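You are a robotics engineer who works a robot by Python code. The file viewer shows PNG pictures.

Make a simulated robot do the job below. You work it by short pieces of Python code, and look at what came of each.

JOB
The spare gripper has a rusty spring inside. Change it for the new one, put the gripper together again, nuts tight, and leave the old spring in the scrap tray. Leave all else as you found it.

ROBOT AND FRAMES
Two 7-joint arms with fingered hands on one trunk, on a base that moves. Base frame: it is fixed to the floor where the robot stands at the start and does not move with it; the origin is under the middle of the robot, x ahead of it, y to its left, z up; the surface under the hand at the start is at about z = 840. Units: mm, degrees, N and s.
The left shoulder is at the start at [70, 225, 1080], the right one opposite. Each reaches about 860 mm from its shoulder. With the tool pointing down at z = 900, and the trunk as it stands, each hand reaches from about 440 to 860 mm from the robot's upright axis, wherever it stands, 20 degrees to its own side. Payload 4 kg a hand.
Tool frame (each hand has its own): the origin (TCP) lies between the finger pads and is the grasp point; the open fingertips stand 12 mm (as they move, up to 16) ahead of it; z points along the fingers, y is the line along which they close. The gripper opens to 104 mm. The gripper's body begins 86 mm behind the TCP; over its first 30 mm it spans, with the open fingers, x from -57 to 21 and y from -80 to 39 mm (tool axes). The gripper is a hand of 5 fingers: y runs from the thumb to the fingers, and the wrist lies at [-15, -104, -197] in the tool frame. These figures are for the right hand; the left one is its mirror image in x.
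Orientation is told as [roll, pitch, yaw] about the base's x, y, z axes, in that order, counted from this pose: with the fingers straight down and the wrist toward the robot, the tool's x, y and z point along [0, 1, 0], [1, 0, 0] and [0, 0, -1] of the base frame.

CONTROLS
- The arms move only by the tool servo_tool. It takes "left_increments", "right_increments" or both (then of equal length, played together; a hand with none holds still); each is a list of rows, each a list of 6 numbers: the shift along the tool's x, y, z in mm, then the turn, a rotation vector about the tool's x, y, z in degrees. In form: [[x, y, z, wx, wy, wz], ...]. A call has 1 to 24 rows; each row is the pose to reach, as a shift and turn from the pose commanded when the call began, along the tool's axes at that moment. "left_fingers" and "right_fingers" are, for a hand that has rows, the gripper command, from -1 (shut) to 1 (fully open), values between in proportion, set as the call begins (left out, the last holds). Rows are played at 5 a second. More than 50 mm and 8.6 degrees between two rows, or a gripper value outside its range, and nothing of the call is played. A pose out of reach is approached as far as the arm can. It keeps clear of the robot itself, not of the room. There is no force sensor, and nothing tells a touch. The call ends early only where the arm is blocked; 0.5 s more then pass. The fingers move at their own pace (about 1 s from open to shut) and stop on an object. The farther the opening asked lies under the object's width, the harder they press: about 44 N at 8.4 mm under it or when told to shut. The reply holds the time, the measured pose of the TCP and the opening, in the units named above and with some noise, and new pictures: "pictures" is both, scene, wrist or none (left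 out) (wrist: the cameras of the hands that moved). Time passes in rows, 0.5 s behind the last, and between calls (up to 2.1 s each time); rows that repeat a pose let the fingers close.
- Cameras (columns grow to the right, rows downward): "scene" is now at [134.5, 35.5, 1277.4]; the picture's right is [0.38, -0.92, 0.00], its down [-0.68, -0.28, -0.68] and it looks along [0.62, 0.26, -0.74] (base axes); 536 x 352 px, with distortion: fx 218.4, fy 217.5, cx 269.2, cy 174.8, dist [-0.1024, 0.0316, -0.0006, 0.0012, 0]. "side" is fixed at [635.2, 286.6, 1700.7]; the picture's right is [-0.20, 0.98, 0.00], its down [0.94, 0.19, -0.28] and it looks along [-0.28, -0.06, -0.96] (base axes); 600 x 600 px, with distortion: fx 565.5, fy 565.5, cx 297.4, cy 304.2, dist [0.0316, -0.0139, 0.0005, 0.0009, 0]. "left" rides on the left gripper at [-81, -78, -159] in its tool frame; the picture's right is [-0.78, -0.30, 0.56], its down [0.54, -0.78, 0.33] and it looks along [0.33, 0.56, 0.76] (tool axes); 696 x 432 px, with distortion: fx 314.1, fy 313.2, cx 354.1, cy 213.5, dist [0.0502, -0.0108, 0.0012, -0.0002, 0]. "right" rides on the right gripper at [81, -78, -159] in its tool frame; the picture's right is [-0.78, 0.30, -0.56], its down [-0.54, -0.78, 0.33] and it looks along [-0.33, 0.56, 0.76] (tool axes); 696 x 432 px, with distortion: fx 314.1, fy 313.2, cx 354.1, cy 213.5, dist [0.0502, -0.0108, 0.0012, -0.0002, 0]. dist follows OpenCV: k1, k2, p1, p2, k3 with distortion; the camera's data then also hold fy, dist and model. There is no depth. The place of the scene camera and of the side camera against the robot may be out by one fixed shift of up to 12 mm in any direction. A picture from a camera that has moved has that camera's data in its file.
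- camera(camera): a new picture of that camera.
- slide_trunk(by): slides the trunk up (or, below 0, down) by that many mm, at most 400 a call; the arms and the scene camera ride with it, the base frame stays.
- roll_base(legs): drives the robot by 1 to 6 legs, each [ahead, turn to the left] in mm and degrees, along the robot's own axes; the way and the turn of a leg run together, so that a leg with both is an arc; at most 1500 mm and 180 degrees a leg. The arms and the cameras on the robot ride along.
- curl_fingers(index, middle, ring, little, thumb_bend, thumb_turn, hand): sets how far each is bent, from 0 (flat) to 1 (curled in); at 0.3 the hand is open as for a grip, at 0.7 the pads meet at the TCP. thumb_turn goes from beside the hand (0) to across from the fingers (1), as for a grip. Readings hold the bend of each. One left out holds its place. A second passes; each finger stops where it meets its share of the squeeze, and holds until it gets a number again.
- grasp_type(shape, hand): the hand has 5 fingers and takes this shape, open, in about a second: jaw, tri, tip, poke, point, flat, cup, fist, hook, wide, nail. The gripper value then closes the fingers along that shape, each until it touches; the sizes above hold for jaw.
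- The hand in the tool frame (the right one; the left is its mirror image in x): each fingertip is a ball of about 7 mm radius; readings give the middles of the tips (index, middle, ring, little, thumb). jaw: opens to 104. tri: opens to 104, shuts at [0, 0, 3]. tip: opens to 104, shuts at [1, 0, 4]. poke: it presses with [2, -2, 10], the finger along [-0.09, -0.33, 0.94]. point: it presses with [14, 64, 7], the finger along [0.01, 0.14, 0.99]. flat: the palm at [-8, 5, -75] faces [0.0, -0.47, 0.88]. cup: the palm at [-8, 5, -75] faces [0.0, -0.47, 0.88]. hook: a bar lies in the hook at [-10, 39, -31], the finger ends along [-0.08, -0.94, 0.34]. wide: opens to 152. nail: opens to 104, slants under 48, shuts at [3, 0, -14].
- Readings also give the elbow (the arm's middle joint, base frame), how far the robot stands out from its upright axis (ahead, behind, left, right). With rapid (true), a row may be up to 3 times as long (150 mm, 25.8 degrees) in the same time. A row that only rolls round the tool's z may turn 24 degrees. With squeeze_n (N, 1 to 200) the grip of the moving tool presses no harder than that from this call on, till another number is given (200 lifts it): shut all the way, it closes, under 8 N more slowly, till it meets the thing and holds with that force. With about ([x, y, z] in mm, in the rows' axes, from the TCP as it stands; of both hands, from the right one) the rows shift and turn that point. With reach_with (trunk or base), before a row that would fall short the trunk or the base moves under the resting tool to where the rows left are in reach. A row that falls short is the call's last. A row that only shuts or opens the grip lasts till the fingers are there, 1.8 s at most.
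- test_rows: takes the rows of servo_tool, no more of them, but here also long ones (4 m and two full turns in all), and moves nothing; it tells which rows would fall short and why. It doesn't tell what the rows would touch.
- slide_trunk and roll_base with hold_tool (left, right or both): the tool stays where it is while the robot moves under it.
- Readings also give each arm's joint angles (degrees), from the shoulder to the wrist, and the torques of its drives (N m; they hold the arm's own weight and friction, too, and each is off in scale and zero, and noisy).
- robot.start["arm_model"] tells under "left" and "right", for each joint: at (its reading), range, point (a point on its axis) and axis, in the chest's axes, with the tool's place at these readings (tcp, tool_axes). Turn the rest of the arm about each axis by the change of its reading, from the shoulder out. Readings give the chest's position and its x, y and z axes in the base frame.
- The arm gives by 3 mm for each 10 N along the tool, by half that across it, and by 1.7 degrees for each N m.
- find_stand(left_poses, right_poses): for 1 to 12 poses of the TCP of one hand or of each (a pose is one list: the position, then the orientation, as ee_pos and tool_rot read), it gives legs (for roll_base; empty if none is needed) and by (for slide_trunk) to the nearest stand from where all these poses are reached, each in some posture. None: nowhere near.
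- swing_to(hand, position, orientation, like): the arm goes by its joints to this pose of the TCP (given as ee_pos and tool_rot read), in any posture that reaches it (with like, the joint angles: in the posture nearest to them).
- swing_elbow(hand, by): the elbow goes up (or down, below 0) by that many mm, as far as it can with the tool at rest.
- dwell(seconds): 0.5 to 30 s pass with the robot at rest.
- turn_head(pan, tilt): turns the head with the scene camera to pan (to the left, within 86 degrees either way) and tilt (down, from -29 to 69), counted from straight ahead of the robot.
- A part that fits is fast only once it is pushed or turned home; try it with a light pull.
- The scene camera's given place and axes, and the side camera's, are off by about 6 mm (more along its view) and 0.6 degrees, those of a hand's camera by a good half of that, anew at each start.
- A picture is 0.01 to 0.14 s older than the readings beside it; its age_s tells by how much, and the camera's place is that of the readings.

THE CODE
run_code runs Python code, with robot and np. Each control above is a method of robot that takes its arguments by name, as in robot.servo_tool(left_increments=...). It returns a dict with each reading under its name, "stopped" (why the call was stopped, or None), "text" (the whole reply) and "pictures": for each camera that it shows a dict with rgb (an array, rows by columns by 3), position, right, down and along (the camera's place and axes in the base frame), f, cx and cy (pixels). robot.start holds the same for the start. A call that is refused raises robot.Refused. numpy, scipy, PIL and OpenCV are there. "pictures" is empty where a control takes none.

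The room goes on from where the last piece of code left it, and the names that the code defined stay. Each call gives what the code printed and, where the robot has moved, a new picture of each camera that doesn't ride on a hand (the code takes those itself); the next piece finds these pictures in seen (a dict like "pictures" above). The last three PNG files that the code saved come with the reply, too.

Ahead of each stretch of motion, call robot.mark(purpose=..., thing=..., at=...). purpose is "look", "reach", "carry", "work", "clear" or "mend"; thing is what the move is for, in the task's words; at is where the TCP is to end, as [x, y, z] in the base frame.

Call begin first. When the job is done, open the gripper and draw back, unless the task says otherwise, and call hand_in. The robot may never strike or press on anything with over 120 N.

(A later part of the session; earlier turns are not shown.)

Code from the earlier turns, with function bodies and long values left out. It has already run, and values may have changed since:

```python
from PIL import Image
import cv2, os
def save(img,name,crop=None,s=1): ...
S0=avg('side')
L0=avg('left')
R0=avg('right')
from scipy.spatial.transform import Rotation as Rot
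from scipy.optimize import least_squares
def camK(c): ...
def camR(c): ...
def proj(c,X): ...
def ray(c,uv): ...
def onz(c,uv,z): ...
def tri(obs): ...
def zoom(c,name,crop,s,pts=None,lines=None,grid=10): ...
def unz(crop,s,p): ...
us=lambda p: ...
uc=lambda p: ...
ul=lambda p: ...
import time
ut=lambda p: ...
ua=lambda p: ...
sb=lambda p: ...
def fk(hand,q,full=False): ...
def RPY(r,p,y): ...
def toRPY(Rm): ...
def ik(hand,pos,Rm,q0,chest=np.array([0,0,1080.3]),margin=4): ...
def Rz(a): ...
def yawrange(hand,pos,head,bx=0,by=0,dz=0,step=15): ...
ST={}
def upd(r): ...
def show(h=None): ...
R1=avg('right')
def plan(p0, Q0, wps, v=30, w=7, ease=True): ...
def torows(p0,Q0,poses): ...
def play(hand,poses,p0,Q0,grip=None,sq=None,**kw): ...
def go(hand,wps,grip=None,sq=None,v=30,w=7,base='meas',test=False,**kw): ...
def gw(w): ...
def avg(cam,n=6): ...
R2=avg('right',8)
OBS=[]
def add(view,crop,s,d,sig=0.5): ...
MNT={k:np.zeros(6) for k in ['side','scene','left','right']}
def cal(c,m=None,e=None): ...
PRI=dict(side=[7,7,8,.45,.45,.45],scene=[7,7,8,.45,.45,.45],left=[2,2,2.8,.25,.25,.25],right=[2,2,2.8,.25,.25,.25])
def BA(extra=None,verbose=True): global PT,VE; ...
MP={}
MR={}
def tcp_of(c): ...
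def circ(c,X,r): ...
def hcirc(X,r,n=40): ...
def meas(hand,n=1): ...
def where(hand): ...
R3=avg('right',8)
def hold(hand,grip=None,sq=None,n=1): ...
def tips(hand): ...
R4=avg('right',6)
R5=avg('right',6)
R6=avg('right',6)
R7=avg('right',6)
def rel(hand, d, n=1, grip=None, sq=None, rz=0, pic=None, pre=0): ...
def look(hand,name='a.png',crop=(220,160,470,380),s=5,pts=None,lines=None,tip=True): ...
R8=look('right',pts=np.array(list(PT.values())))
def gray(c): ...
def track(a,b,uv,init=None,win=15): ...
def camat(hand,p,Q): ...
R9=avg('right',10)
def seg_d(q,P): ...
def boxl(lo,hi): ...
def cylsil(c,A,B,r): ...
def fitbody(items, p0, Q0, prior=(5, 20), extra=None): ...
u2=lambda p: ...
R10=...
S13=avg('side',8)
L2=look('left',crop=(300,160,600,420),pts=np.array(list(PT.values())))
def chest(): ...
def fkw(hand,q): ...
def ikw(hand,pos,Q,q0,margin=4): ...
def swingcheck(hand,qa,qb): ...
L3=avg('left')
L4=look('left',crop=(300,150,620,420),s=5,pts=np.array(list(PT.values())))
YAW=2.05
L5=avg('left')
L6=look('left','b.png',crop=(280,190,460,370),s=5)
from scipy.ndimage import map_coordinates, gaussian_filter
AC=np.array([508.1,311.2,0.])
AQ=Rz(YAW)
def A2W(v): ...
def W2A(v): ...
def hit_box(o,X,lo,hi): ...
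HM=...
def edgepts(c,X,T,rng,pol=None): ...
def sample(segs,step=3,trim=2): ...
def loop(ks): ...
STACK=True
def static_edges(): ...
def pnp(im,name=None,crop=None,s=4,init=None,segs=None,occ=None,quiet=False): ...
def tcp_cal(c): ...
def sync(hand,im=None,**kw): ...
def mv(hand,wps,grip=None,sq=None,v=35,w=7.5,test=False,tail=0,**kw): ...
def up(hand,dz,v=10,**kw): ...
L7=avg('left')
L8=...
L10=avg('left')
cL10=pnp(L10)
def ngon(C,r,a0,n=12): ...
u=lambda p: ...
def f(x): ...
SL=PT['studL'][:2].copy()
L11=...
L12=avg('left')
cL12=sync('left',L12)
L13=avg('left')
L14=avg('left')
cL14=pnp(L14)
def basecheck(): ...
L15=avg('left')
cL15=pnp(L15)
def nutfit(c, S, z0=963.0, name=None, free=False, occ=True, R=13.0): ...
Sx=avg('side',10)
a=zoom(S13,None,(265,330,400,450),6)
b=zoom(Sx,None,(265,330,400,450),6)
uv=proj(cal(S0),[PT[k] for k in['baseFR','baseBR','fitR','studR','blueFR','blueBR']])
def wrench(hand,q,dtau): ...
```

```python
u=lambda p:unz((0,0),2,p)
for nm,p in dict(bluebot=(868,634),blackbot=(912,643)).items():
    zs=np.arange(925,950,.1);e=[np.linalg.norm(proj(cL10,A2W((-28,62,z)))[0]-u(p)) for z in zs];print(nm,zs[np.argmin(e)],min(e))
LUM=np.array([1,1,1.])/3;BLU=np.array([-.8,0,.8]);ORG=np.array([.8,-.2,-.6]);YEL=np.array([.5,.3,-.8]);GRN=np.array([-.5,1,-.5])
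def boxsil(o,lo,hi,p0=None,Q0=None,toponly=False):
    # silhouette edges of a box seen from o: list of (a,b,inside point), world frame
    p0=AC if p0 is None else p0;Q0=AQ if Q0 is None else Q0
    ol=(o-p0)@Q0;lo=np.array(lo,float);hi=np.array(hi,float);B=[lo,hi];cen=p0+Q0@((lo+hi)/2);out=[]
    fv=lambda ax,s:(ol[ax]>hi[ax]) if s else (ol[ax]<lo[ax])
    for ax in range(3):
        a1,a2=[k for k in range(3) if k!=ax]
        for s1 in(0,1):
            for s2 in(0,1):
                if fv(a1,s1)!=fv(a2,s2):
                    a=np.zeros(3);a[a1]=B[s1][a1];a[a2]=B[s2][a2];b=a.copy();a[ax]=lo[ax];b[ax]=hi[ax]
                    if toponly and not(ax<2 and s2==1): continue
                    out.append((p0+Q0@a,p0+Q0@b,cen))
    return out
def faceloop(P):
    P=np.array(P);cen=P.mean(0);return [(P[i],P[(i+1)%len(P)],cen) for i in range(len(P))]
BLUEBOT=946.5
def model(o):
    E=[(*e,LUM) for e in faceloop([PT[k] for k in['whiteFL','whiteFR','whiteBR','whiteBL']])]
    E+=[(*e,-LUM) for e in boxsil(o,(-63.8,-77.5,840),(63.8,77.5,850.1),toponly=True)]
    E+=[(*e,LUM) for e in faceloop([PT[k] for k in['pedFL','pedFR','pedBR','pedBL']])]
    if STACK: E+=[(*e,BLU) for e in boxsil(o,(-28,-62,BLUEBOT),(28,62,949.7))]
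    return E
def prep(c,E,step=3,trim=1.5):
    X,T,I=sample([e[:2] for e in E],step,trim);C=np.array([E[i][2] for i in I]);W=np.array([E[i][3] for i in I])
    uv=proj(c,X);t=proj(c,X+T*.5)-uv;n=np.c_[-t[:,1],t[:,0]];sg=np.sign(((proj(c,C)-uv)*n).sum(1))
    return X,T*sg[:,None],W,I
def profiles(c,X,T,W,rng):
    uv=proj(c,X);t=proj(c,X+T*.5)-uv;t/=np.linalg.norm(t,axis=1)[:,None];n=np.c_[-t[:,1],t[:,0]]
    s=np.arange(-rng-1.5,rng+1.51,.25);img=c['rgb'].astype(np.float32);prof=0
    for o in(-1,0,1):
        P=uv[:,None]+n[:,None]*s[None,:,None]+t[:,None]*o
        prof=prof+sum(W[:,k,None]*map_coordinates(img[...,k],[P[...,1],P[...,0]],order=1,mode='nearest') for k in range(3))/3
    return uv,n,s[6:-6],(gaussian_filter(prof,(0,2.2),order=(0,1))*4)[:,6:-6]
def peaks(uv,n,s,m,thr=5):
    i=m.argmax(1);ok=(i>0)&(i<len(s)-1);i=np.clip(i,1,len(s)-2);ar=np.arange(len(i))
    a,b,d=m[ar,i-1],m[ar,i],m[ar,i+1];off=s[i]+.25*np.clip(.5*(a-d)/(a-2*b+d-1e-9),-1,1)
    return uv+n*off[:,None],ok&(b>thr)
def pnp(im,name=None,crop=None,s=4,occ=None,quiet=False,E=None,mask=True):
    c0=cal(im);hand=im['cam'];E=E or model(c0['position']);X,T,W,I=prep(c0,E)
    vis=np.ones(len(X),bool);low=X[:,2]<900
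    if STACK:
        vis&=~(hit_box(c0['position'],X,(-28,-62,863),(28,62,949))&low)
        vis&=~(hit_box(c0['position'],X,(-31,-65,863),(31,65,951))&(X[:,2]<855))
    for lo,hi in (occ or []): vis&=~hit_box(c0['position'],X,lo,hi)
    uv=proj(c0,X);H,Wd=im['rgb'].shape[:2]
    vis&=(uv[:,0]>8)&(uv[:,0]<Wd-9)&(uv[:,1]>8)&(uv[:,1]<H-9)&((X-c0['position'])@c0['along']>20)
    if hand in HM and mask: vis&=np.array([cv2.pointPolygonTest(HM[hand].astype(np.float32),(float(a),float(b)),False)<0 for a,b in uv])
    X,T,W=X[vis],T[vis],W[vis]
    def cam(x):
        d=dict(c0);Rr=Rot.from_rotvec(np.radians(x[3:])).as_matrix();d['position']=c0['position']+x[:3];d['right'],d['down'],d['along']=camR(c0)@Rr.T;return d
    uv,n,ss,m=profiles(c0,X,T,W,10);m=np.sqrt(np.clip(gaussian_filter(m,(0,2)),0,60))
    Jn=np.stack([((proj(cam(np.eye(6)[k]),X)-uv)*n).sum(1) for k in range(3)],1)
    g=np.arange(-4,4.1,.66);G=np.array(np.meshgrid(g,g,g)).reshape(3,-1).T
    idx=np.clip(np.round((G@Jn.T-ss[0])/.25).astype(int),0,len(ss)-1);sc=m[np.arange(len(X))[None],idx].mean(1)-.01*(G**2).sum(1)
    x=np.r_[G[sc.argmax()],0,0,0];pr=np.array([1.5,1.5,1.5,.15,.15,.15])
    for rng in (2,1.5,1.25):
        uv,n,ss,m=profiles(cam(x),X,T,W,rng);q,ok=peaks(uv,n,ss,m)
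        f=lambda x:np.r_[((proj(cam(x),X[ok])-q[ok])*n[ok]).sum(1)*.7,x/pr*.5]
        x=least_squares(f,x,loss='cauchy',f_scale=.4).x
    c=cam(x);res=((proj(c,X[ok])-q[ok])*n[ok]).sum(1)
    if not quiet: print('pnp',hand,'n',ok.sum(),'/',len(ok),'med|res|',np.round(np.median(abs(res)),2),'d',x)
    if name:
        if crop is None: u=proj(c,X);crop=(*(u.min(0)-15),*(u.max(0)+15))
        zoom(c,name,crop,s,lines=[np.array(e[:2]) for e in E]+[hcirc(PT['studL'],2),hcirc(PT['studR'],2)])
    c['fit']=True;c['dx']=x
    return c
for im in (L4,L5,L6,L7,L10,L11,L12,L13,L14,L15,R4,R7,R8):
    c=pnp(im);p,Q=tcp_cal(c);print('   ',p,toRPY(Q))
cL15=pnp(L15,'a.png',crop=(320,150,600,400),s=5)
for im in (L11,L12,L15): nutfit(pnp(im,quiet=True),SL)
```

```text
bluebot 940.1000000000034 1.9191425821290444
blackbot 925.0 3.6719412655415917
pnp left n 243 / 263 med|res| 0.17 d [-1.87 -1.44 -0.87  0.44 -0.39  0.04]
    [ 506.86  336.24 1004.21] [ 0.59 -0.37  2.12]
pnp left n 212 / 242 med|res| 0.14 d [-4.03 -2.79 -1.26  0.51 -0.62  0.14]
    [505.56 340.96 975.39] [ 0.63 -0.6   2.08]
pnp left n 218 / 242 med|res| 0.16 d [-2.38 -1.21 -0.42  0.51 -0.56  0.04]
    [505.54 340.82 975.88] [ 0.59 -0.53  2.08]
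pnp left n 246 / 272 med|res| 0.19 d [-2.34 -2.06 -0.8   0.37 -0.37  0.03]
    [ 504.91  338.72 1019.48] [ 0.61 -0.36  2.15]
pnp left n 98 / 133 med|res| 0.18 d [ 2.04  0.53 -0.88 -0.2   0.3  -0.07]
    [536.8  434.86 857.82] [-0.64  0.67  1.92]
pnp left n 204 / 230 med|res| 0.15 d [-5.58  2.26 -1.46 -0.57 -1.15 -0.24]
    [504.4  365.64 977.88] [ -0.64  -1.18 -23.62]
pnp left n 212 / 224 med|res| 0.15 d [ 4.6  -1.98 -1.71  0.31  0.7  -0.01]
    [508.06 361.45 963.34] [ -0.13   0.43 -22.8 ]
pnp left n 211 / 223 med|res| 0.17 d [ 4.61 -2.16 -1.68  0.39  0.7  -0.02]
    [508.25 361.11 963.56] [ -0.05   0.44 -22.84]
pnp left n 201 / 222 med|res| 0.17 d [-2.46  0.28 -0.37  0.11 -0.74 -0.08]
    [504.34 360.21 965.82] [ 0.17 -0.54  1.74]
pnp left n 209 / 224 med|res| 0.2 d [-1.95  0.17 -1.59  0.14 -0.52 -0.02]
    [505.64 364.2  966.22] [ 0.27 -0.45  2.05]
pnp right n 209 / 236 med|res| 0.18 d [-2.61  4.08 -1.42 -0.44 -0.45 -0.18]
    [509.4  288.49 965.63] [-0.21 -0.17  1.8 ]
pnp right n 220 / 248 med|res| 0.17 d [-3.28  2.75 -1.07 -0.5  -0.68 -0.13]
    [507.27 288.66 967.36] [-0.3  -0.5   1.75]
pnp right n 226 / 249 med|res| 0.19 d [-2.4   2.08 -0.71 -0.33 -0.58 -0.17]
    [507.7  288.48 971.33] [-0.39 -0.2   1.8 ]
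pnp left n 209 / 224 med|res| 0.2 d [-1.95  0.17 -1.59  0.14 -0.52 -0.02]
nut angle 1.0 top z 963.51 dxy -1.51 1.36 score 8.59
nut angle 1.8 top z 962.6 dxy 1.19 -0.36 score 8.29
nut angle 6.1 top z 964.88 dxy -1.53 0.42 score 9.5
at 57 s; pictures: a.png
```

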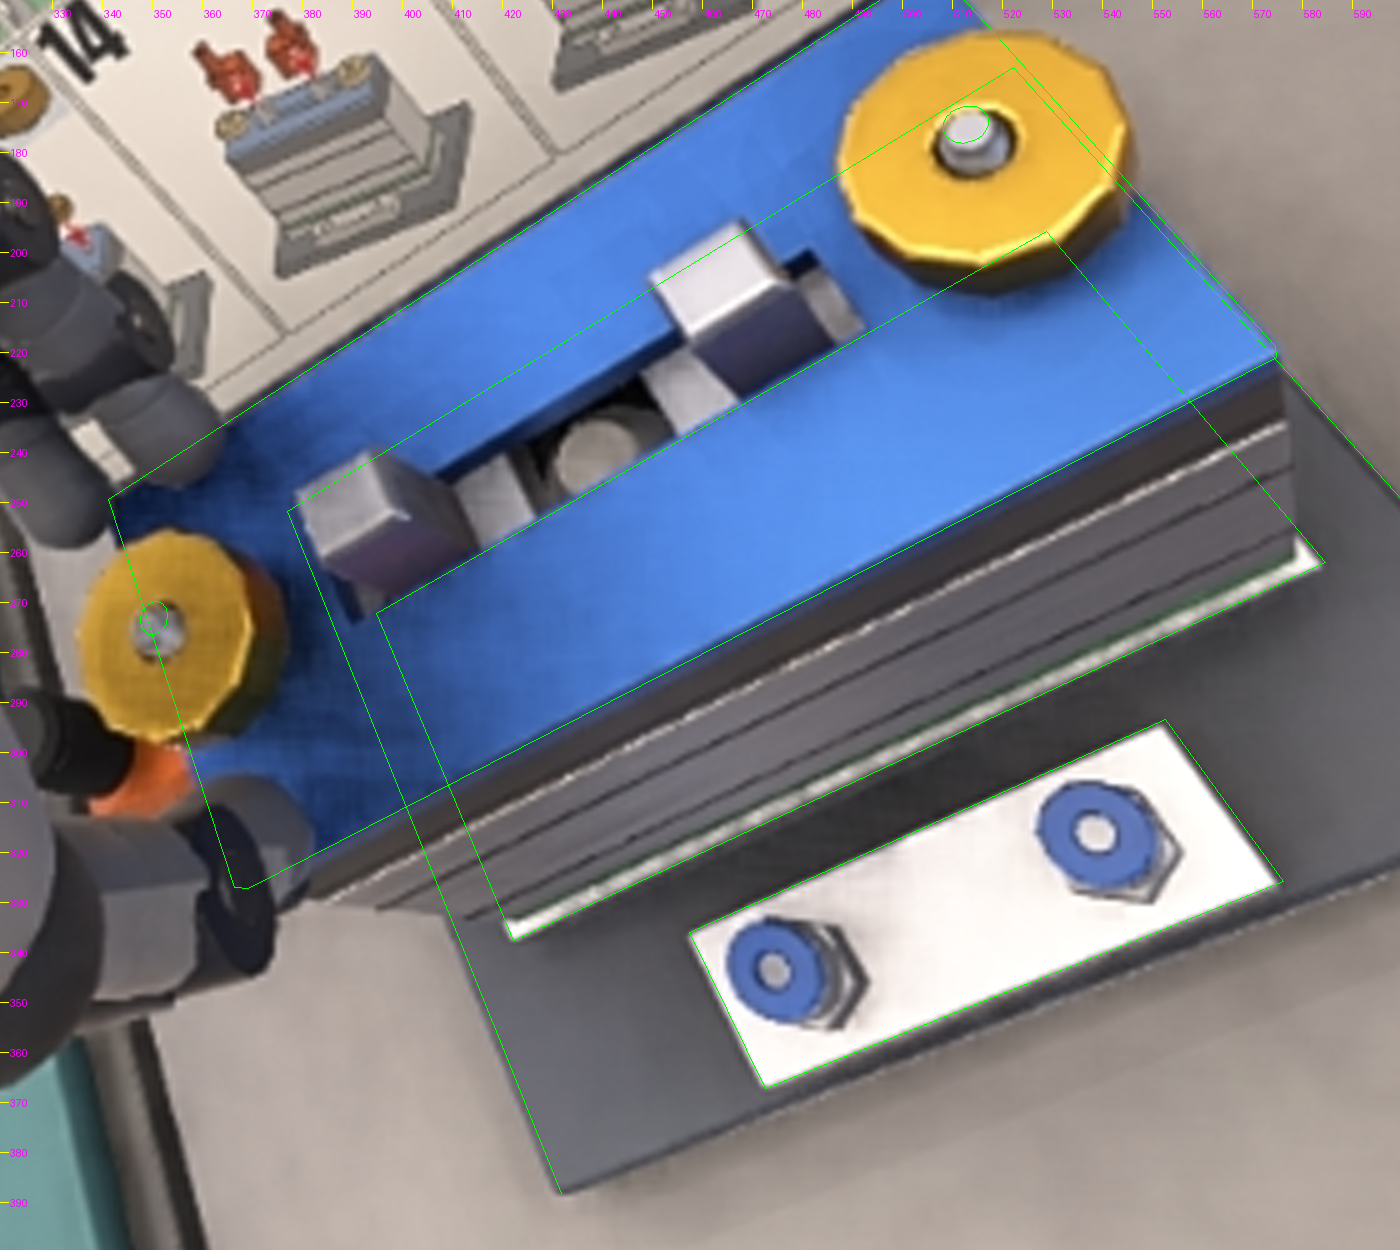

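```python
PAR=dict(cx=508.1,cy=311.2,yaw=2.05,bw=28,bl=62,bt=949.7,bb=945.5,wx0=-62.3,wx1=-40.2,wl=36.1,wz=865.5,pw=30.1,pl=63.9,pz=861.9,aw=63.8,al=77.5,az=850.1,sy=52,sz=966.3,fx=-51.3,fy=22,fz=885,box=0,boy=0,boa=0)
def setpar(P):
    global AC,AQ,YAW
    YAW=P['yaw'];AC=np.array([P['cx'],P['cy'],0]);AQ=Rz(YAW)
    for s,sg in(('L',1),('R',-1)):
        PT['stud'+s]=A2W((0,sg*P['sy'],P['sz']));PT['fit'+s]=A2W((P['fx'],sg*P['fy'],P['fz']))
        for f,fg in(('F',-1),('B',1)):
            PT['blue'+f+s]=A2W(Rz(P['boa'])@np.array((fg*P['bw'],sg*P['bl'],P['bt']))+[P['box'],P['boy'],0]);PT['base'+f+s]=A2W((fg*P['aw'],sg*P['al'],P['az']))
            PT['ped'+f+s]=A2W((fg*P['pw'],sg*P['pl'],P['pz']));PT['white'+f+s]=A2W((P['wx0'] if f=='F' else P['wx1'],sg*P['wl'],P['wz']))
def model(o,P=None):
    P=P or PAR
    E=[(*e,LUM) for e in faceloop([PT[k] for k in['whiteFL','whiteFR','whiteBR','whiteBL']])]
    E+=[(*e,-LUM) for e in boxsil(o,(-P['aw'],-P['al'],840),(P['aw'],P['al'],P['az']),toponly=True)]
    E+=[(*e,LUM) for e in faceloop([PT[k] for k in['pedFL','pedFR','pedBR','pedBL']])]
    if STACK: E+=[(*e,BLU) for e in boxsil(o,(-P['bw'],-P['bl'],P['bb']),(P['bw'],P['bl'],P['bt']),A2W((P['box'],P['boy'],0)),Rz(YAW+P['boa']))]
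    return E
def visible(c0,X,hand,occ=None,mask=True):
    vis=np.ones(len(X),bool)
    if STACK:
        vis&=~(hit_box(c0['position'],X,(-28,-62,863),(28,62,949))&(X[:,2]<900))
        vis&=~(hit_box(c0['position'],X,(-31,-65,863),(31,65,951))&(X[:,2]<855))
    for lo,hi in (occ or []): vis&=~hit_box(c0['position'],X,lo,hi)
    uv=proj(c0,X);H,Wd=c0['rgb'].shape[:2]
    vis&=(uv[:,0]>8)&(uv[:,0]<Wd-9)&(uv[:,1]>8)&(uv[:,1]<H-9)&((X-c0['position'])@c0['along']>20)
    if hand in HM and mask: vis&=np.array([cv2.pointPolygonTest(HM[hand].astype(np.float32),(float(a),float(b)),False)<0 for a,b in uv])
    return vis
NUTOCC=[((-14,38,950),(14,66,964)),((-14,-66,950),(14,-38,964))]
IM=dict(S0=S0,L0=L0,L2=L2,L3=L3,L4=L4,L5=L5,L6=L6,L7=L7,L8=L8,L10=L10,L11=L11,L12=L12,L13=L13,L14=L14,L15=L15,R1=R1,R2=R2,R3=R3,R4=R4,R5=R5,R6=R6,R7=R7,R8=R8,R9=R9,R0=R0,R10=R10)
PE={k:np.zeros(6) for k in IM}
names=list(PAR);P0=dict(PAR);views=list(IM);cams=['side','left','right']
xtra=['postBR','rib1_tNL','rib1_tNR','rib1_tFL','rib1_bNL','rib1_bNR']
known=[k for k in PT if k[:3] in('stu','fit')]
def unpack(x):
    P=dict(zip(names,x[:len(names)]));o=len(names);M={c:x[o+6*i:o+6*i+6] for i,c in enumerate(cams)};o+=18
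    E={v:x[o+6*i:o+6*i+6] for i,v in enumerate(views)};o+=6*len(views);return P,M,E,x[o:].reshape(-1,3)
x=np.r_[[PAR[k] for k in names],np.concatenate([MNT[c] for c in cams]),np.zeros(6*len(views)),np.concatenate([PT[k] for k in xtra])]
t0=time.time()
for it,rng in enumerate((4,2.5,1.5,1.25)):
    P,M,E,XP=unpack(x);setpar(P);CO={}
    for v in views:
        if v in('R0','R10'): continue
        c=cal(IM[v],M[IM[v]['cam']],E[v]);Ed=model(c['position'],P);X,T,W,I=prep(c,Ed,4)
        ok=visible(c,X,IM[v]['cam'],NUTOCC);uv,n,ss,m=profiles(c,X,T,W,rng);q,o2=peaks(uv,n,ss,m);ok&=o2
        s=np.array([((X[j]-Ed[i][0])@(Ed[i][1]-Ed[i][0]))/((Ed[i][1]-Ed[i][0])**2).sum() for j,i in enumerate(I)])
        CO[v]=(c['position'],I[ok],s[ok],q[ok],n[ok],len(Ed))
    def res(x):
        P,M,E,XP=unpack(x);setpar(P);r=[];C={v:cal(IM[v],M[IM[v]['cam']],E[v]) for v in views}
        for v,(o,I,s,q,n,ne) in CO.items():
            Ed=model(o,P);A=np.array([e[0] for e in Ed]);B=np.array([e[1] for e in Ed]);X=A[I]+(B[I]-A[I])*s[:,None]
            e=((proj(C[v],X)-q)*n).sum(1);k=.35*max(1,rng/1.5);r.append(np.sign(e)*np.sqrt(np.log1p((e/k)**2))*.5)
        for v,k,uv,sg in OBS:
            if v in C and (k in known or k in xtra): r.append((proj(C[v],PT[k] if k in known else XP[xtra.index(k)])[0]-uv)/sg)
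        for c in cams: r.append(M[c]/np.array(PRI[c]))
        for v in views: r.append(E[v]/(np.array([.9,.9,.9,.1,.1,.1]) if v!='S0' else 1e-2))
        r.append(np.array([(P[k]-P0[k])/(.4 if k in('box','boy','boa') else 5) for k in names]))
        return np.concatenate(r)
    sol=least_squares(res,x,x_scale='jac',max_nfev=5);x=sol.x;print(it,sol.cost,time.time()-t0)
P,M,E,XP=unpack(x);print({k:round(v,2) for k,v in P.items()});print(M)
sd=np.sqrt(np.diag(np.linalg.pinv(sol.jac.T@sol.jac)));print('sd',sd[:len(names)+18])
for v in views: print(v,E[v])
print(XP)
```

```text
0 64.9318731292136 15.224442958831787
1 91.11207038553842 30.819348096847534
2 152.6168379546461 48.63130736351013
3 147.24331612672694 64.11972641944885
{'cx': np.float64(508.14), 'cy': np.float64(311.48), 'yaw': np.float64(2.08), 'bw': np.float64(27.95), 'bl': np.float64(62.12), 'bt': np.float64(950.22), 'bb': np.float64(949.01), 'wx0': np.float64(-62.18), 'wx1': np.float64(-40.19), 'wl': np.float64(36.08), 'wz': np.float64(864.94), 'pw': np.float64(29.93), 'pl': np.float64(64.34), 'pz': np.float64(860.7), 'aw': np.float64(64.27), 'al': np.float64(78.31), 'az': np.float64(850.19), 'sy': np.float64(52.14), 'sz': np.float64(965.97), 'fx': np.float64(-51.15), 'fy': np.float64(22.05), 'fz': np.float64(884.64), 'box': np.float64(-0.01), 'boy': np.float64(-0.1), 'boa': np.float64(-0.01)}
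{'side': array([-3.4 ,  6.56,  1.76,  0.44,  0.28, -0.02]), 'left': array([ 4.86, -2.58, -1.  , -0.04,  0.29, -0.02]), 'right': array([-2.05, -2.69, -4.56,  0.36,  0.19,  0.18])}
sd [0.99 0.95 0.13 0.09 0.14 1.26 1.29 0.15 0.12 0.09 1.32 0.11 0.15 1.35 0.17 0.18 1.35 0.15 1.27 0.16 0.11 1.37 0.12 0.08 0.04 2.1  1.91 1.89 0.12 0.13 0.14
 1.03 0.97 1.19 0.09 0.08 0.11 1.05 1.   1.2  0.1  0.08 0.11]
S0 [-0.  0.  0.  0.  0. -0.]
L0 [ 0.11 -0.16 -0.02 -0.09  0.12 -0.06]
L2 [ 0.05 -0.15 -0.42  0.01  0.05 -0.01]
L3 [ 0.57  0.12  0.13 -0.05  0.05 -0.03]
L4 [-0.14  0.01  0.14 -0.01  0.02  0.02]
L5 [ 1.38  0.69 -0.68 -0.03  0.   -0.02]
L6 [-0.5   0.03 -0.11 -0.   -0.03  0.03]
L7 [ 0.45 -0.01 -0.35 -0.01  0.07  0.02]
L8 [-0.86 -0.11 -0.33  0.02 -0.08 -0.03]
L10 [-0.92 -0.44  0.2  -0.01 -0.06 -0.01]
L11 [ 0.63  0.01 -0.73  0.03 -0.04  0.02]
L12 [ 0.33 -0.2   0.52  0.03 -0.05  0.02]
L13 [ 0.27 -0.21  0.52  0.02 -0.05  0.04]
L14 [-0.43 -0.29  0.13  0.09  0.    0.  ]
L15 [ 0.04  0.19  0.9  -0.01  0.04  0.  ]
R1 [0.58 0.06 0.57 0.01 0.03 0.04]
R2 [ 0.32  0.46 -0.15 -0.04 -0.02 -0.03]
R3 [ 1.04  0.33  0.83  0.03 -0.03  0.03]
R4 [-1.46 -0.38 -0.4  -0.03 -0.04  0.02]
R5 [-0.41 -0.99 -0.53  0.03 -0.06  0.01]
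R6 [-0.5   0.27 -0.26  0.02  0.06 -0.03]
R7 [-0.38  0.18 -0.15  0.01  0.05 -0.03]
R8 [ 0.14 -0.28 -0.15 -0.    0.01  0.02]
R9 [ 0.24 -0.1  -0.29  0.03  0.04  0.  ]
R0 [ 0.18  0.12  0.07 -0.01  0.02  0.  ]
R10 [-0.15 -0.21 -0.    0.02 -0.01 -0.01]
[[612.91  31.18 841.38]
 [648.46 -53.38 848.71]
 [648.69 -60.51 848.59]
 [679.76 -52.65 848.12]
 [648.7  -53.41 840.9 ]
 [649.44 -61.55 839.59]]
at 57 s; pictures: none, as the robot has not moved
```

```python
PAR.update({k:float(v) for k,v in P.items()});setpar(PAR)
for c in cams: MNT[c]=M[c].copy()
for k,p in zip(xtra,XP): PT[k]=p
SL=PT['studL'][:2].copy();SR=PT['studR'][:2].copy();print(SL,SR)
NUTS=list(NUTOCC)
def pnp(im,name=None,crop=None,s=4,occ=None,quiet=False,E=None,mask=True):
    c0=cal(im);hand=im['cam'];E=E or model(c0['position']);X,T,W,I=prep(c0,E)
    vis=visible(c0,X,hand,NUTS+(occ or []),mask);X,T,W=X[vis],T[vis],W[vis]
    def cam(x):
        d=dict(c0);Rr=Rot.from_rotvec(np.radians(x[3:])).as_matrix();d['position']=c0['position']+x[:3];d['right'],d['down'],d['along']=camR(c0)@Rr.T;return d
    uv,n,ss,m=profiles(c0,X,T,W,10);m=np.sqrt(np.clip(gaussian_filter(m,(0,2)),0,60))
    Jn=np.stack([((proj(cam(np.eye(6)[k]),X)-uv)*n).sum(1) for k in range(3)],1)
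    g=np.arange(-4,4.1,.66);G=np.array(np.meshgrid(g,g,g)).reshape(3,-1).T
    idx=np.clip(np.round((G@Jn.T-ss[0])/.25).astype(int),0,len(ss)-1);sc=m[np.arange(len(X))[None],idx].mean(1)-.02*(G**2).sum(1)
    x=np.r_[G[sc.argmax()],0,0,0];pr=np.array([1,1,1,.06,.06,.06])
    for rng in (2,1.5,1.25):
        uv,n,ss,m=profiles(cam(x),X,T,W,rng);q,ok=peaks(uv,n,ss,m)
        def f(x):
            e=((proj(cam(x),X[ok])-q[ok])*n[ok]).sum(1);return np.r_[np.sign(e)*np.sqrt(np.log1p((e/.35)**2))*.5,x/pr]
        x=least_squares(f,x).x
    c=cam(x);res=((proj(c,X[ok])-q[ok])*n[ok]).sum(1)
    if not quiet: print('pnp',hand,'n',ok.sum(),'/',len(ok),'med|res|',np.round(np.median(abs(res)),2),'d',x)
    if name:
        if crop is None: u=proj(c,X);crop=(*(u.min(0)-15),*(u.max(0)+15))
        zoom(c,name,crop,s,lines=[np.array(e[:2]) for e in E]+[hcirc(PT['studL'],2),hcirc(PT['studR'],2)])
    c['fit']=True;c['dx']=x
    return c
for im in (L5,L6,L7,L11,L12,L13,L14,L15,R4,R7,R8):
    c=pnp(im);p,Q=tcp_cal(c);print('   ',p,toRPY(Q))
for im in (L11,L12,L15): nutfit(pnp(im,quiet=True),SL,name='a.png')
for im in (L4,L15): nutfit(pnp(im,quiet=True),SR)
```

```text
[506.25 363.59] [510.03 259.37]
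pnp left n 226 / 230 med|res| 0.09 d [-1.36 -0.99 -0.48  0.    0.01  0.02]
    [506.69 341.22 974.55] [0.14 0.05 1.97]
pnp left n 230 / 231 med|res| 0.09 d [ 0.04  0.44  0.38  0.02 -0.   -0.01]
    [506.51 341.07 975.19] [0.12 0.05 2.03]
pnp left n 251 / 254 med|res| 0.08 d [-0.37 -0.61  0.01 -0.02  0.03 -0.02]
    [ 505.84  339.02 1019.15] [0.23 0.06 2.1 ]
pnp left n 216 / 216 med|res| 0.1 d [-0.8  -0.44  0.2   0.01 -0.03 -0.01]
    [505.94 364.97 977.94] [ -0.55   0.07 -23.39]
pnp left n 212 / 212 med|res| 0.09 d [ 0.34 -0.31 -0.52  0.02 -0.03 -0.01]
    [505.84 362.29 965.62] [ -0.12  -0.37 -22.8 ]
pnp left n 210 / 210 med|res| 0.1 d [ 0.38 -0.25 -0.5   0.03 -0.03 -0.02]
    [506.04 362.02 965.78] [ -0.1   -0.38 -22.84]
pnp left n 210 / 210 med|res| 0.1 d [ 0.54  0.12  0.22 -0.01 -0.04 -0.04]
    [505.36 359.78 965.3 ] [0.06 0.16 1.79]
pnp left n 209 / 211 med|res| 0.09 d [ 0.33  0.3  -0.8  -0.01  0.02 -0.  ]
    [506.4  363.92 966.06] [0.14 0.1  2.07]
pnp right n 220 / 230 med|res| 0.12 d [-0.47  1.59 -0.44  0.01  0.03 -0.02]
    [510.41 287.49 965.29] [0.26 0.29 1.96]
pnp right n 218 / 229 med|res| 0.15 d [-0.32  0.15 -0.14 -0.03 -0.02  0.01]
    [508.59 287.59 966.69] [0.2  0.14 1.89]
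pnp right n 222 / 232 med|res| 0.12 d [ 0.18  0.09  0.28  0.   -0.01 -0.01]
    [508.89 287.65 971.04] [-0.04  0.36  1.96]
nut angle 0.3 top z 963.7 dxy -0.23 0.22 score 8.72
nut angle 3.3 top z 963.24 dxy -0.09 0.3 score 8.34
nut angle 6.1 top z 964.6 dxy -0.66 -0.25 score 9.54
nut angle 4.3 top z 961.43 dxy 0.69 -0.01 score 10.66
nut angle 6.2 top z 962.64 dxy 0.32 -0.39 score 10.13
at 57 s; pictures: a.png
```

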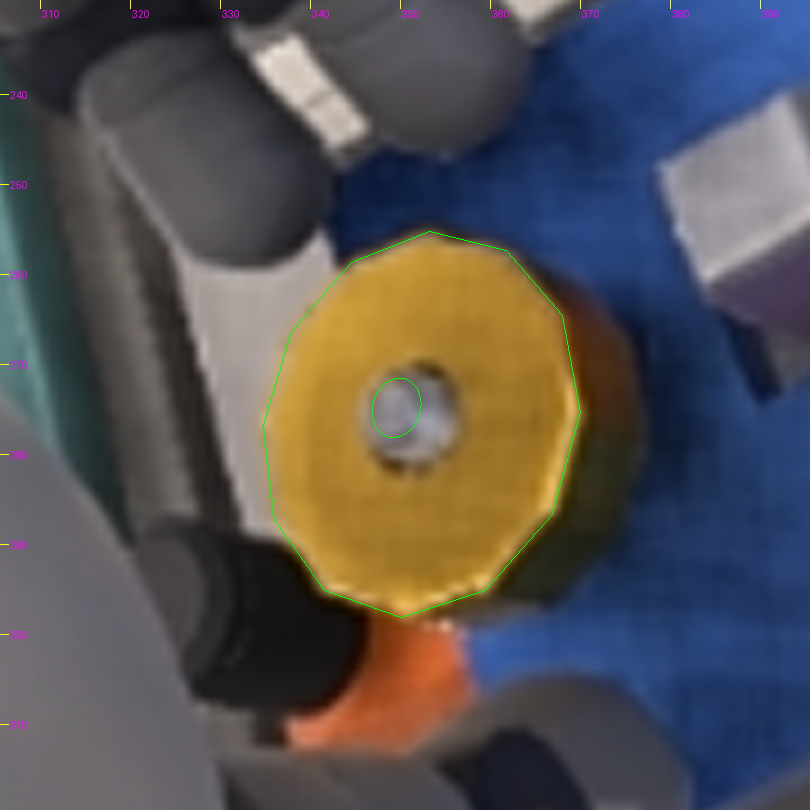

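```python
cL15=sync('left',L15)
robot.mark(purpose='mend',thing='left nut, grip lower',at=[*map(float,SL),961.8])
mv('left',[((*SL,961.8),RPY(0,0,-23))],w=8.4,tail=1)
L16=avg('left');c=pnp(L16);print(tcp_cal(c)[0]);nutfit(c,SL)
hold('left',-1,15);tips('left')
L17=avg('left');c=pnp(L17);print(tcp_cal(c)[0])
a=zoom(L16,None,(300,210,420,340),6);b=zoom(L17,None,(300,210,420,340),6)
Image.fromarray(np.hstack([a,b])).save('a.png')
```

```text
pnp left n 209 / 211 med|res| 0.09 d [ 0.33  0.3  -0.8  -0.01  0.02 -0.  ]
  sync left [506.4  363.92 966.06] [0.14 0.1  2.07] asm [  0.16  52.47 966.06]
left est [506.25 363.59 961.8 ] [ -0.   0. -23.] meas-est [ 0.34 -0.13  3.06] [-0.02 -0.4   0.2 ] w 37.8 t 58.4
pnp left n 212 / 212 med|res| 0.13 d [ 0.35 -0.11 -0.08 -0.03 -0.05  0.06]
[506.21 363.04 964.91]
nut angle 4.9 top z 964.69 dxy -0.77 -0.04 score 8.33
tips [[-9.4, 15.9, 5.6], [9.5, 16.8, 4.8], [25.4, -7.0, -54.9], [36.0, -7.7, -62.0], [-1.4, -22.9, 3.5]] w 20.3 tq [13.13, 0.56, 6.66, 0.94, -0.13, 0.38, 0.1]
pnp left n 212 / 212 med|res| 0.09 d [ 0.05  0.17 -0.47 -0.01 -0.06  0.02]
[506.01 363.51 965.61]
at 59 s; pictures: scene, side, a.png
```

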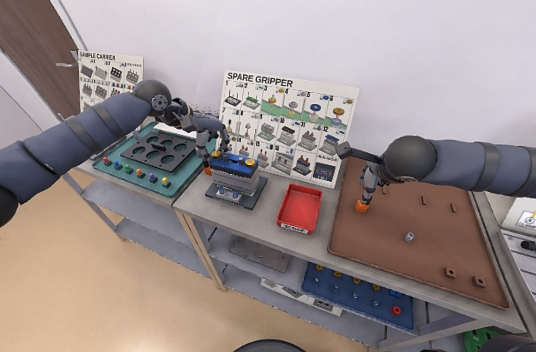

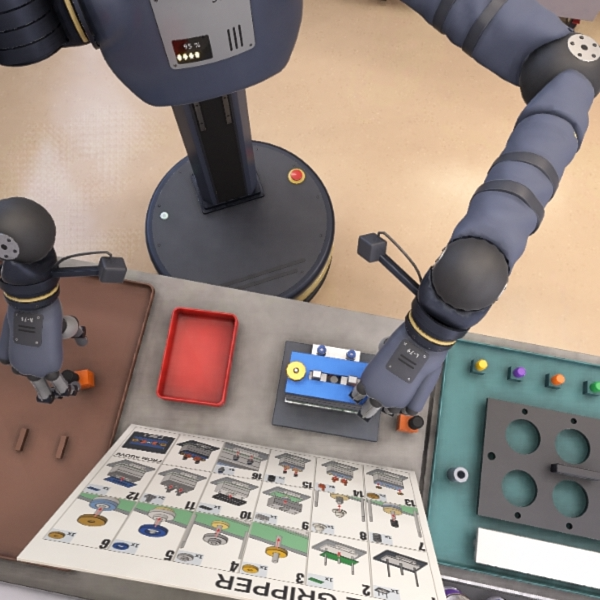

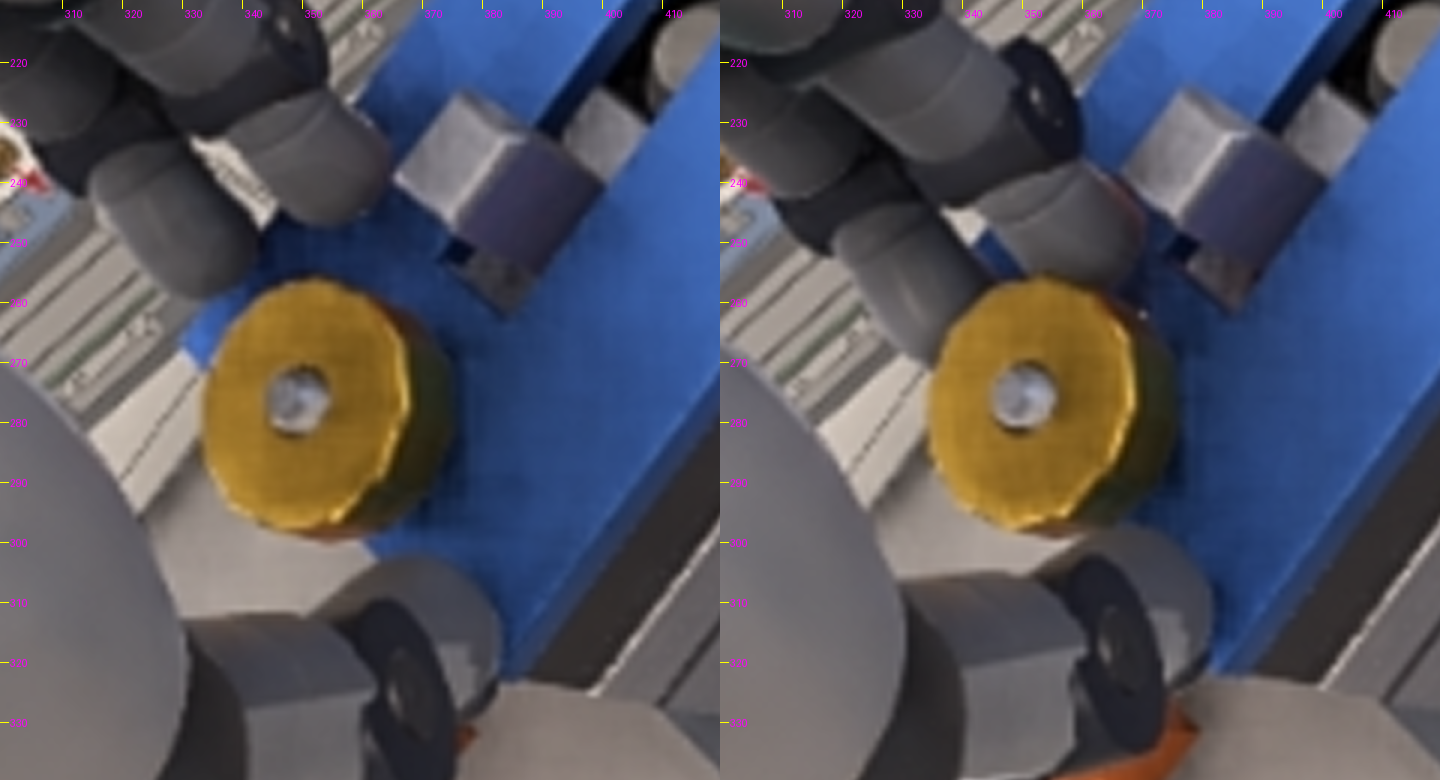

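```python
TIPOBS=[('left',[-9.3,29.9,3.6],unz((300,150),5,(255,399))),('left',[9.1,29.9,4.0],unz((300,150),5,(153,470))),
('left',[-9.2,24.7,4.0],unz((320,150),5,(172,434))),('left',[9.2,25.0,3.4],unz((320,150),5,(62,495))),
('left',[-8.7,29.0,3.8],unz((280,190),4,(285,166))),('left',[8.9,28.8,4.0],unz((280,190),4,(210,217))),
('right',[8.2,33.7,4.0],unz((300,170),6,(322,351))),('right',[-8.6,33.6,4.2],unz((300,170),6,(441,416))),
('right',[8.3,29.5,3.9],unz((240,180),4,(450,211))),('right',[-8.2,29.4,3.5],unz((240,180),4,(525,259))),
('right',[8.7,30.7,4.2],unz((255,200),5,(489,159))),('right',[-8.6,30.5,4.3],unz((255,200),5,(582,222)))]
def tipres(M): return np.concatenate([proj(cal(camat(h,np.zeros(3),np.eye(3)),M[h]),t)[0]-uv for h,t,uv in TIPOBS])
print(tipres(MNT).reshape(-1,2).T)
IM.update(L16=L16,L17=L17)
PRI.update(left=[3,3,5,.3,.3,.3],right=[3,3,5,.3,.3,.3])
def tcp_m(c,m):
    h=c['cam'];Rn=camR(c).T@Rot.from_rotvec(np.radians(m[3:])).as_matrix().T;p=c['position']-Rn@m[:3];Q=Rn@MR[h].T
    return p-Q@MP[h],Q
def joint(extra,rngs=(2,1.25),nfev=5):
    global names,views,P0,PE
    names=list(PAR);P0=dict(PAR);views=list(IM)
    x=np.r_[[PAR[k] for k in names],np.concatenate([MNT[c] for c in cams]),np.concatenate([PE.get(v,np.zeros(6)) for v in views]),np.concatenate([PT[k] for k in xtra])]
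    for it,rng in enumerate(rngs):
        P,M,E,XP=unpack(x);setpar(P);CO={}
        for v in views:
            if v in('R0','R10'): continue
            c=cal(IM[v],M[IM[v]['cam']],E[v]);Ed=model(c['position'],P);X,T,W,I=prep(c,Ed,4)
            ok=visible(c,X,IM[v]['cam'],NUTOCC);uv,n,ss,m=profiles(c,X,T,W,rng);q,o2=peaks(uv,n,ss,m);ok&=o2
            s=np.array([((X[j]-Ed[i][0])@(Ed[i][1]-Ed[i][0]))/((Ed[i][1]-Ed[i][0])**2).sum() for j,i in enumerate(I)])
            CO[v]=(c['position'],I[ok],s[ok],q[ok],n[ok],len(Ed))
        def res(x):
            P,M,E,XP=unpack(x);setpar(P);r=[];C={v:cal(IM[v],M[IM[v]['cam']],E[v]) for v in views}
            for v,(o,I,s,q,n,ne) in CO.items():
                Ed=model(o,P);A=np.array([e[0] for e in Ed]);B=np.array([e[1] for e in Ed]);X=A[I]+(B[I]-A[I])*s[:,None]
                e=((proj(C[v],X)-q)*n).sum(1);k=.35*max(1,rng/1.5);r.append(np.sign(e)*np.sqrt(np.log1p((e/k)**2))*.5)
            for v,k,uv,sg in OBS:
                if v in C and (k in known or k in xtra): r.append((proj(C[v],PT[k] if k in known else XP[xtra.index(k)])[0]-uv)/sg)
            for c in cams: r.append(M[c]/np.array(PRI[c]))
            for v in views: r.append(E[v]/(np.array([.9,.9,.9,.07,.07,.07]) if v!='S0' else 1e-2))
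            r.append(np.array([(P[k]-P0[k])/(.4 if k in('box','boy','boa') else 10) for k in names]))
            r.append(extra(P,M,C))
            return np.concatenate(r)
        sol=least_squares(res,x,x_scale='jac',max_nfev=nfev);x=sol.x;print(it,sol.cost)
    P,M,E,XP=unpack(x);sd=np.sqrt(np.diag(np.linalg.pinv(sol.jac.T@sol.jac)))
    print({k:round(float(v),2) for k,v in P.items()});print(M);print('sd',sd[:6]);print(XP)
    print('extra',extra(P,M,{v:cal(IM[v],M[IM[v]['cam']],E[v]) for v in views}))
    setpar(PAR);return P,M,E,XP
PE=dict(E)
def ex0(P,M,C): return tipres(M)/1.2
Ra=joint(ex0)
def ex1(P,M,C): return np.r_[tipres(M)/1.2,(tcp_m(C['L16'],M['left'])[0][2]-11.3-P['bt'])/.7,(tcp_m(C['R5'],M['right'])[0][2]-11.3-P['bt'])/1.]
Rb=joint(ex1)
```

```text
[[-0.48 -0.62 -1.33 -1.21 -0.89 -1.91  1.49  0.05  0.77  0.87  0.31  0.9 ]
 [-0.06 -0.1  -0.41  0.78 -0.13  0.81  0.21  2.02  0.76  0.98  0.14  0.64]]
0 119.04980607764668
1 155.28771630581826
{'cx': 507.27, 'cy': 311.51, 'yaw': 2.02, 'bw': 27.99, 'bl': 62.12, 'bt': 951.75, 'bb': 950.94, 'wx0': -62.15, 'wx1': -40.2, 'wl': 36.07, 'wz': 866.42, 'pw': 29.91, 'pl': 64.31, 'pz': 862.22, 'aw': 64.25, 'al': 78.28, 'az': 851.72, 'sy': 52.14, 'sz': 967.48, 'fx': -51.13, 'fy': 22.05, 'fz': 886.12, 'box': -0.05, 'boy': -0.11, 'boa': -0.01}
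{'side': array([-3.37,  4.87,  0.93,  0.41,  0.3 ,  0.02]), 'left': array([ 4.27, -2.49, -2.53, -0.02,  0.3 ,  0.02]), 'right': array([-1.62, -2.57, -6.16,  0.33,  0.21,  0.23])}
sd [0.51 0.33 0.14 0.09 0.14 0.74]
[[611.8   31.27 842.8 ]
 [647.27 -53.35 850.07]
 [647.48 -60.48 849.95]
 [678.55 -52.65 849.5 ]
 [647.51 -53.38 842.26]
 [648.27 -61.53 840.92]]
extra [ 0.3  -0.17  0.3  -0.28 -0.41 -0.51 -0.19  0.42 -0.03 -0.24 -0.78  0.48  0.64 -0.22 -0.65  1.2   0.04  0.21  0.03  0.31 -0.34 -0.3   0.06  0.02]
0 124.03232335758764
1 160.43398014490936
{'cx': 506.51, 'cy': 311.48, 'yaw': 2.03, 'bw': 27.91, 'bl': 62.02, 'bt': 953.28, 'bb': 952.35, 'wx0': -62.04, 'wx1': -40.12, 'wl': 36.01, 'wz': 867.97, 'pw': 29.85, 'pl': 64.2, 'pz': 863.8, 'aw': 64.14, 'al': 78.15, 'az': 853.32, 'sy': 52.05, 'sz': 968.89, 'fx': -51.04, 'fy': 22.01, 'fz': 887.64, 'box': -0.06, 'boy': -0.11, 'boa': -0.01}
{'side': array([-2.99,  3.69,  1.11,  0.39,  0.28,  0.01]), 'left': array([ 4.  , -2.52, -3.74, -0.03,  0.3 ,  0.01]), 'right': array([-1.33, -2.57, -7.4 ,  0.33,  0.2 ,  0.21])}
sd [0.43 0.33 0.14 0.09 0.13 0.5 ]
[[610.94  31.61 843.9 ]
 [646.41 -52.95 851.18]
 [646.61 -60.06 851.07]
 [677.66 -52.23 850.61]
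 [646.65 -52.97 843.37]
 [647.46 -61.16 841.97]]
extra [ 0.64 -0.23  0.72 -0.4  -0.07 -0.6   0.23  0.27  0.31 -0.31 -0.36  0.35  0.3  -0.28 -1.07  1.09 -0.29  0.12 -0.39  0.17 -0.67 -0.38 -0.36 -0.11  0.58  2.24]
at 59 s; pictures: none, as the robot has not moved
```

```python
P,M,E,XP=Rb
PAR.update({k:float(v) for k,v in P.items()});setpar(PAR);PE=dict(E)
for c in cams: MNT[c]=M[c].copy()
for k,p in zip(xtra,XP): PT[k]=p
SL=PT['studL'][:2].copy();SR=PT['studR'][:2].copy();print(SL,SR)
BT=PAR['bt']
NUTS=[((-14,38,BT),(14,66,BT+15)),((-14,-66,BT),(14,-38,BT+15))]
def visible(c0,X,hand,occ=None,mask=True):
    vis=np.ones(len(X),bool)
    if STACK:
        vis&=~(hit_box(c0['position'],X,(-28,-62,866),(28,62,952))&(X[:,2]<900))
        vis&=~(hit_box(c0['position'],X,(-31,-65,866),(31,65,954))&(X[:,2]<858))
    for lo,hi in (occ or []): vis&=~hit_box(c0['position'],X,lo,hi)
    uv=proj(c0,X);H,Wd=c0['rgb'].shape[:2]
    vis&=(uv[:,0]>8)&(uv[:,0]<Wd-9)&(uv[:,1]>8)&(uv[:,1]<H-9)&((X-c0['position'])@c0['along']>20)
    if hand in HM and mask: vis&=np.array([cv2.pointPolygonTest(HM[hand].astype(np.float32),(float(a),float(b)),False)<0 for a,b in uv])
    return vis
def rect(c,S,z,half=22,s=8,yaw=0):
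    # picture laid flat on the plane z, seen from above: up = yaw direction
    g=(np.arange(int(2*half*s))+.5)/s-half;U,Vv=np.meshgrid(g,g);D=np.c_[-Vv.ravel(),-U.ravel(),0*U.ravel()]@Rz(yaw).T
    uv=proj(c,D+[S[0],S[1],z]).reshape(len(g),len(g),2).astype(np.float32)
    return cv2.remap(c['rgb'],uv[...,0],uv[...,1],cv2.INTER_CUBIC)
ZN=966.5
mv('left',[((*SL,ZN),RPY(0,0,-23),5)],grip=gw(30))
hold('left',-1,10);tips('left')
robot.mark(purpose='work',thing='left nut',at=[*map(float,SL),ZN])
ims=[]
def snap():
    im=avg('left',4);c=pnp(im,quiet=True);p,Q=tcp_cal(c);print('   tcp-stud',p-[*SL,0],toRPY(Q));ims.append(rect(c,SL,BT+13));return c
snap()
for y in (-13,-3,7):
    mv('left',[((*SL,ZN),RPY(0,0,y))],w=5);tips('left');c=snap()
Image.fromarray(np.hstack(ims)).save('a.png')
```

```text
[504.67 363.5 ] [508.36 259.46]
left est [504.67 363.5  966.5 ] [ -0.   0. -23.] meas-est [-2.61  0.91  0.18] [-0.11 -0.15 -0.04] w 32.7 t 60.0
tips [[-8.7, 19.0, 3.4], [9.5, 18.3, 4.3], [25.4, -7.3, -57.2], [35.9, -7.5, -63.3], [0.1, -16.3, 1.8]] w 23.2 tq [16.54, 0.1, 9.12, 1.19, -0.06, 0.9, 0.11]
   tcp-stud [ -2.14   0.53 966.19] [ -0.1   -0.19 -23.02]
left est [504.67 363.5  966.5 ] [  0.  -0. -13.] meas-est [-1.12  0.94 -0.75] [-0.26 -0.12 -0.2 ] w 22.6 t 62.2
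tips [[-8.9, 18.3, 2.9], [8.6, 19.0, 4.9], [24.8, -6.3, -63.5], [36.4, -6.9, -69.3], [1.9, -15.8, 1.7]] w 22.6 tq [17.13, 0.34, 8.95, 0.79, -0.3, 0.92, 0.13]
   tcp-stud [ -1.68   0.35 965.91] [ -0.28  -0.15 -13.2 ]
left est [504.67 363.5  966.5 ] [-0.  0. -3.] meas-est [-1.04  0.74 -1.32] [-0.28 -0.12 -0.36] w 22.0 t 63.0
tips [[-9.1, 17.5, 4.0], [8.3, 17.4, 4.0], [25.1, -3.9, -65.8], [36.9, -4.6, -71.0], [-0.4, -15.6, 1.6]] w 22.0 tq [16.59, 0.47, 8.57, 0.89, -0.63, 0.53, 0.14]
   tcp-stud [ -1.92   0.52 965.82] [-0.3  -0.13 -3.32]
left est [504.67 363.5  966.5 ] [-0.  0.  7.] meas-est [-0.84 -0.24  0.05] [-0.05  0.09 -0.09] w 20.4 t 63.9
tips [[-7.9, 17.1, 3.6], [9.5, 17.0, 4.1], [25.1, -3.9, -65.8], [36.9, -4.6, -71.0], [-1.0, -16.1, 3.5]] w 20.4 tq [16.78, 0.93, 9.81, -0.2, -1.11, 0.78, 0.18]
   tcp-stud [ -1.4    0.22 966.08] [-0.03  0.07  6.85]
at 64 s; pictures: scene, side, a.png
```

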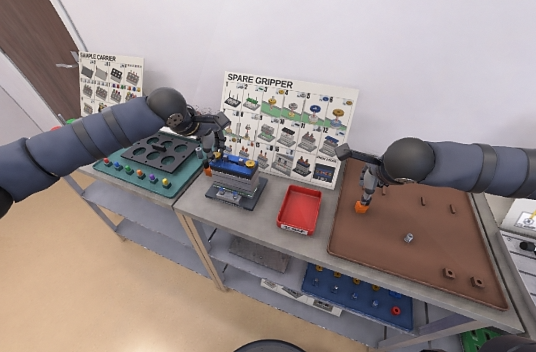

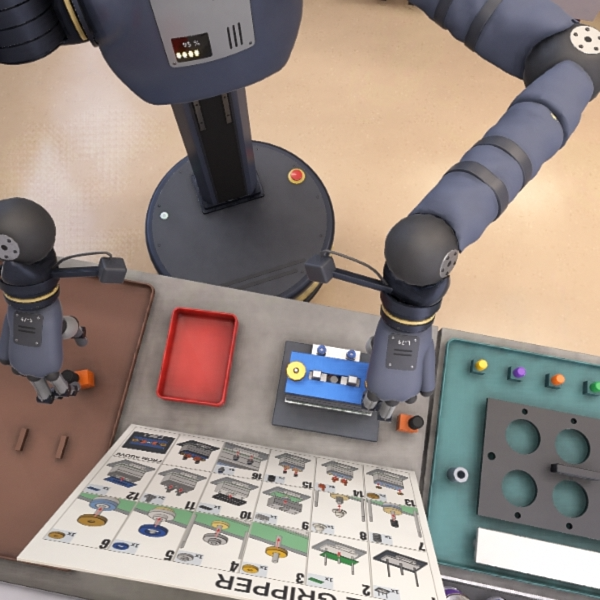

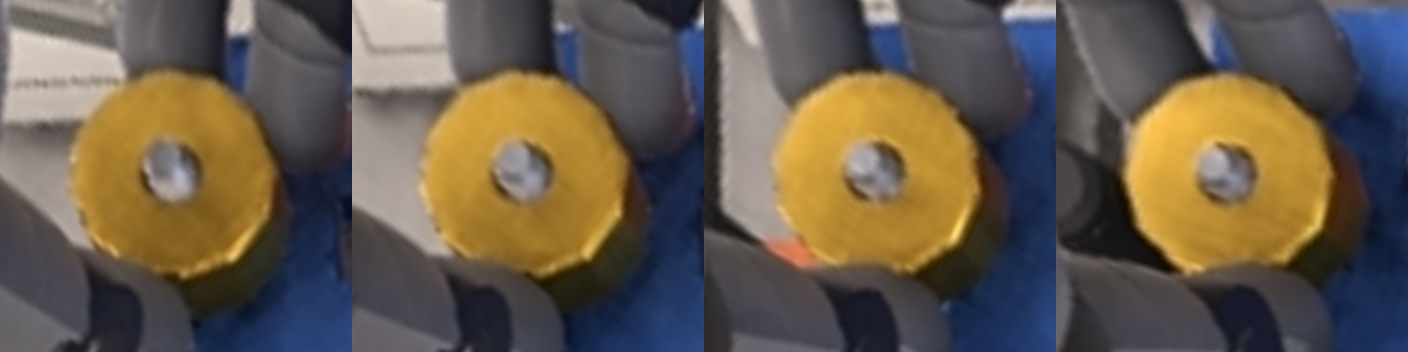

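```python
def nutang(R,s=8):
    img=gaussian_filter(R.astype(np.float32),(2,2,0));Y=img@np.array([.5,.4,-.9]);c0=R.shape[0]/2-.5
    th=np.radians(np.arange(0,360,2));rr=np.arange(10.5,15.5,.05)
    U=c0-s*np.outer(np.sin(th),rr);Vv=c0-s*np.outer(np.cos(th),rr)
    pr=map_coordinates(Y,[Vv,U],order=1);g=-np.gradient(pr,axis=1);i=g.argmax(1);r=rr[i];w=g.max(1);ok=(w>.4*np.median(w))&(i>2)&(i<len(rr)-3)
    best=None
    for a in np.arange(0,30,.5):
        ph=np.radians((np.degrees(th)-a)%30-15);sh=np.cos(np.radians(15))/np.cos(ph)
        A=np.c_[sh,np.cos(th),np.sin(th),np.cos(2*th),np.sin(2*th)][ok];W=np.ones(ok.sum())
        for k in range(5):
            co=np.linalg.lstsq(A*W[:,None],r[ok]*W,rcond=None)[0];e=r[ok]-A@co;W=1/np.sqrt(1+(e/.15)**2)
        cst=np.log1p((e/.15)**2).mean()
        if best is None or cst<best[0]: best=(cst,a,co)
    return best
for R in ims: print(nutang(R))
old=[rect(pnp(im,quiet=True),SL,BT+13) for im in (L11,L12,L13,L14,L15,L16)]
for R in old: print('old',nutang(R))
Image.fromarray(cv2.resize(np.vstack([np.hstack(ims),np.hstack(old[1:5])]),None,fx=1.15,fy=1.15,interpolation=cv2.INTER_CUBIC)).save('a.png')
```

```text
(np.float64(0.8274793020557208), np.float64(7.0), array([13.02,  0.  ,  0.32,  0.06,  0.13]))
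(np.float64(0.9375649089065671), np.float64(8.5), array([13.01,  0.01,  0.37, -0.03,  0.18]))
(np.float64(0.7687656715902146), np.float64(20.5), array([12.98,  0.19,  0.32, -0.03,  0.22]))
(np.float64(1.0810609564538187), np.float64(2.5), array([13.03, -0.05,  0.41, -0.13,  0.13]))
old (np.float64(0.557879759995901), np.float64(3.0), array([13.04, -0.06,  0.28,  0.09,  0.02]))
old (np.float64(0.5133117765214927), np.float64(3.5), array([13.1 , -0.12,  0.3 ,  0.02,  0.07]))
old (np.float64(1.0561521103017324), np.float64(11.0), array([12.88, -0.04,  0.36,  0.  ,  0.36]))
old (np.float64(1.230676879014173), np.float64(7.0), array([12.87, -0.01, -0.04, -0.16,  0.26]))
old (np.float64(0.5329458296699242), np.float64(7.0), array([13.08, -0.13,  0.27, -0.06, -0.02]))
old (np.float64(0.5597741426499183), np.float64(6.5), array([13.09,  0.13,  0.32,  0.05,  0.11]))
at 64 s; pictures: a.png
```

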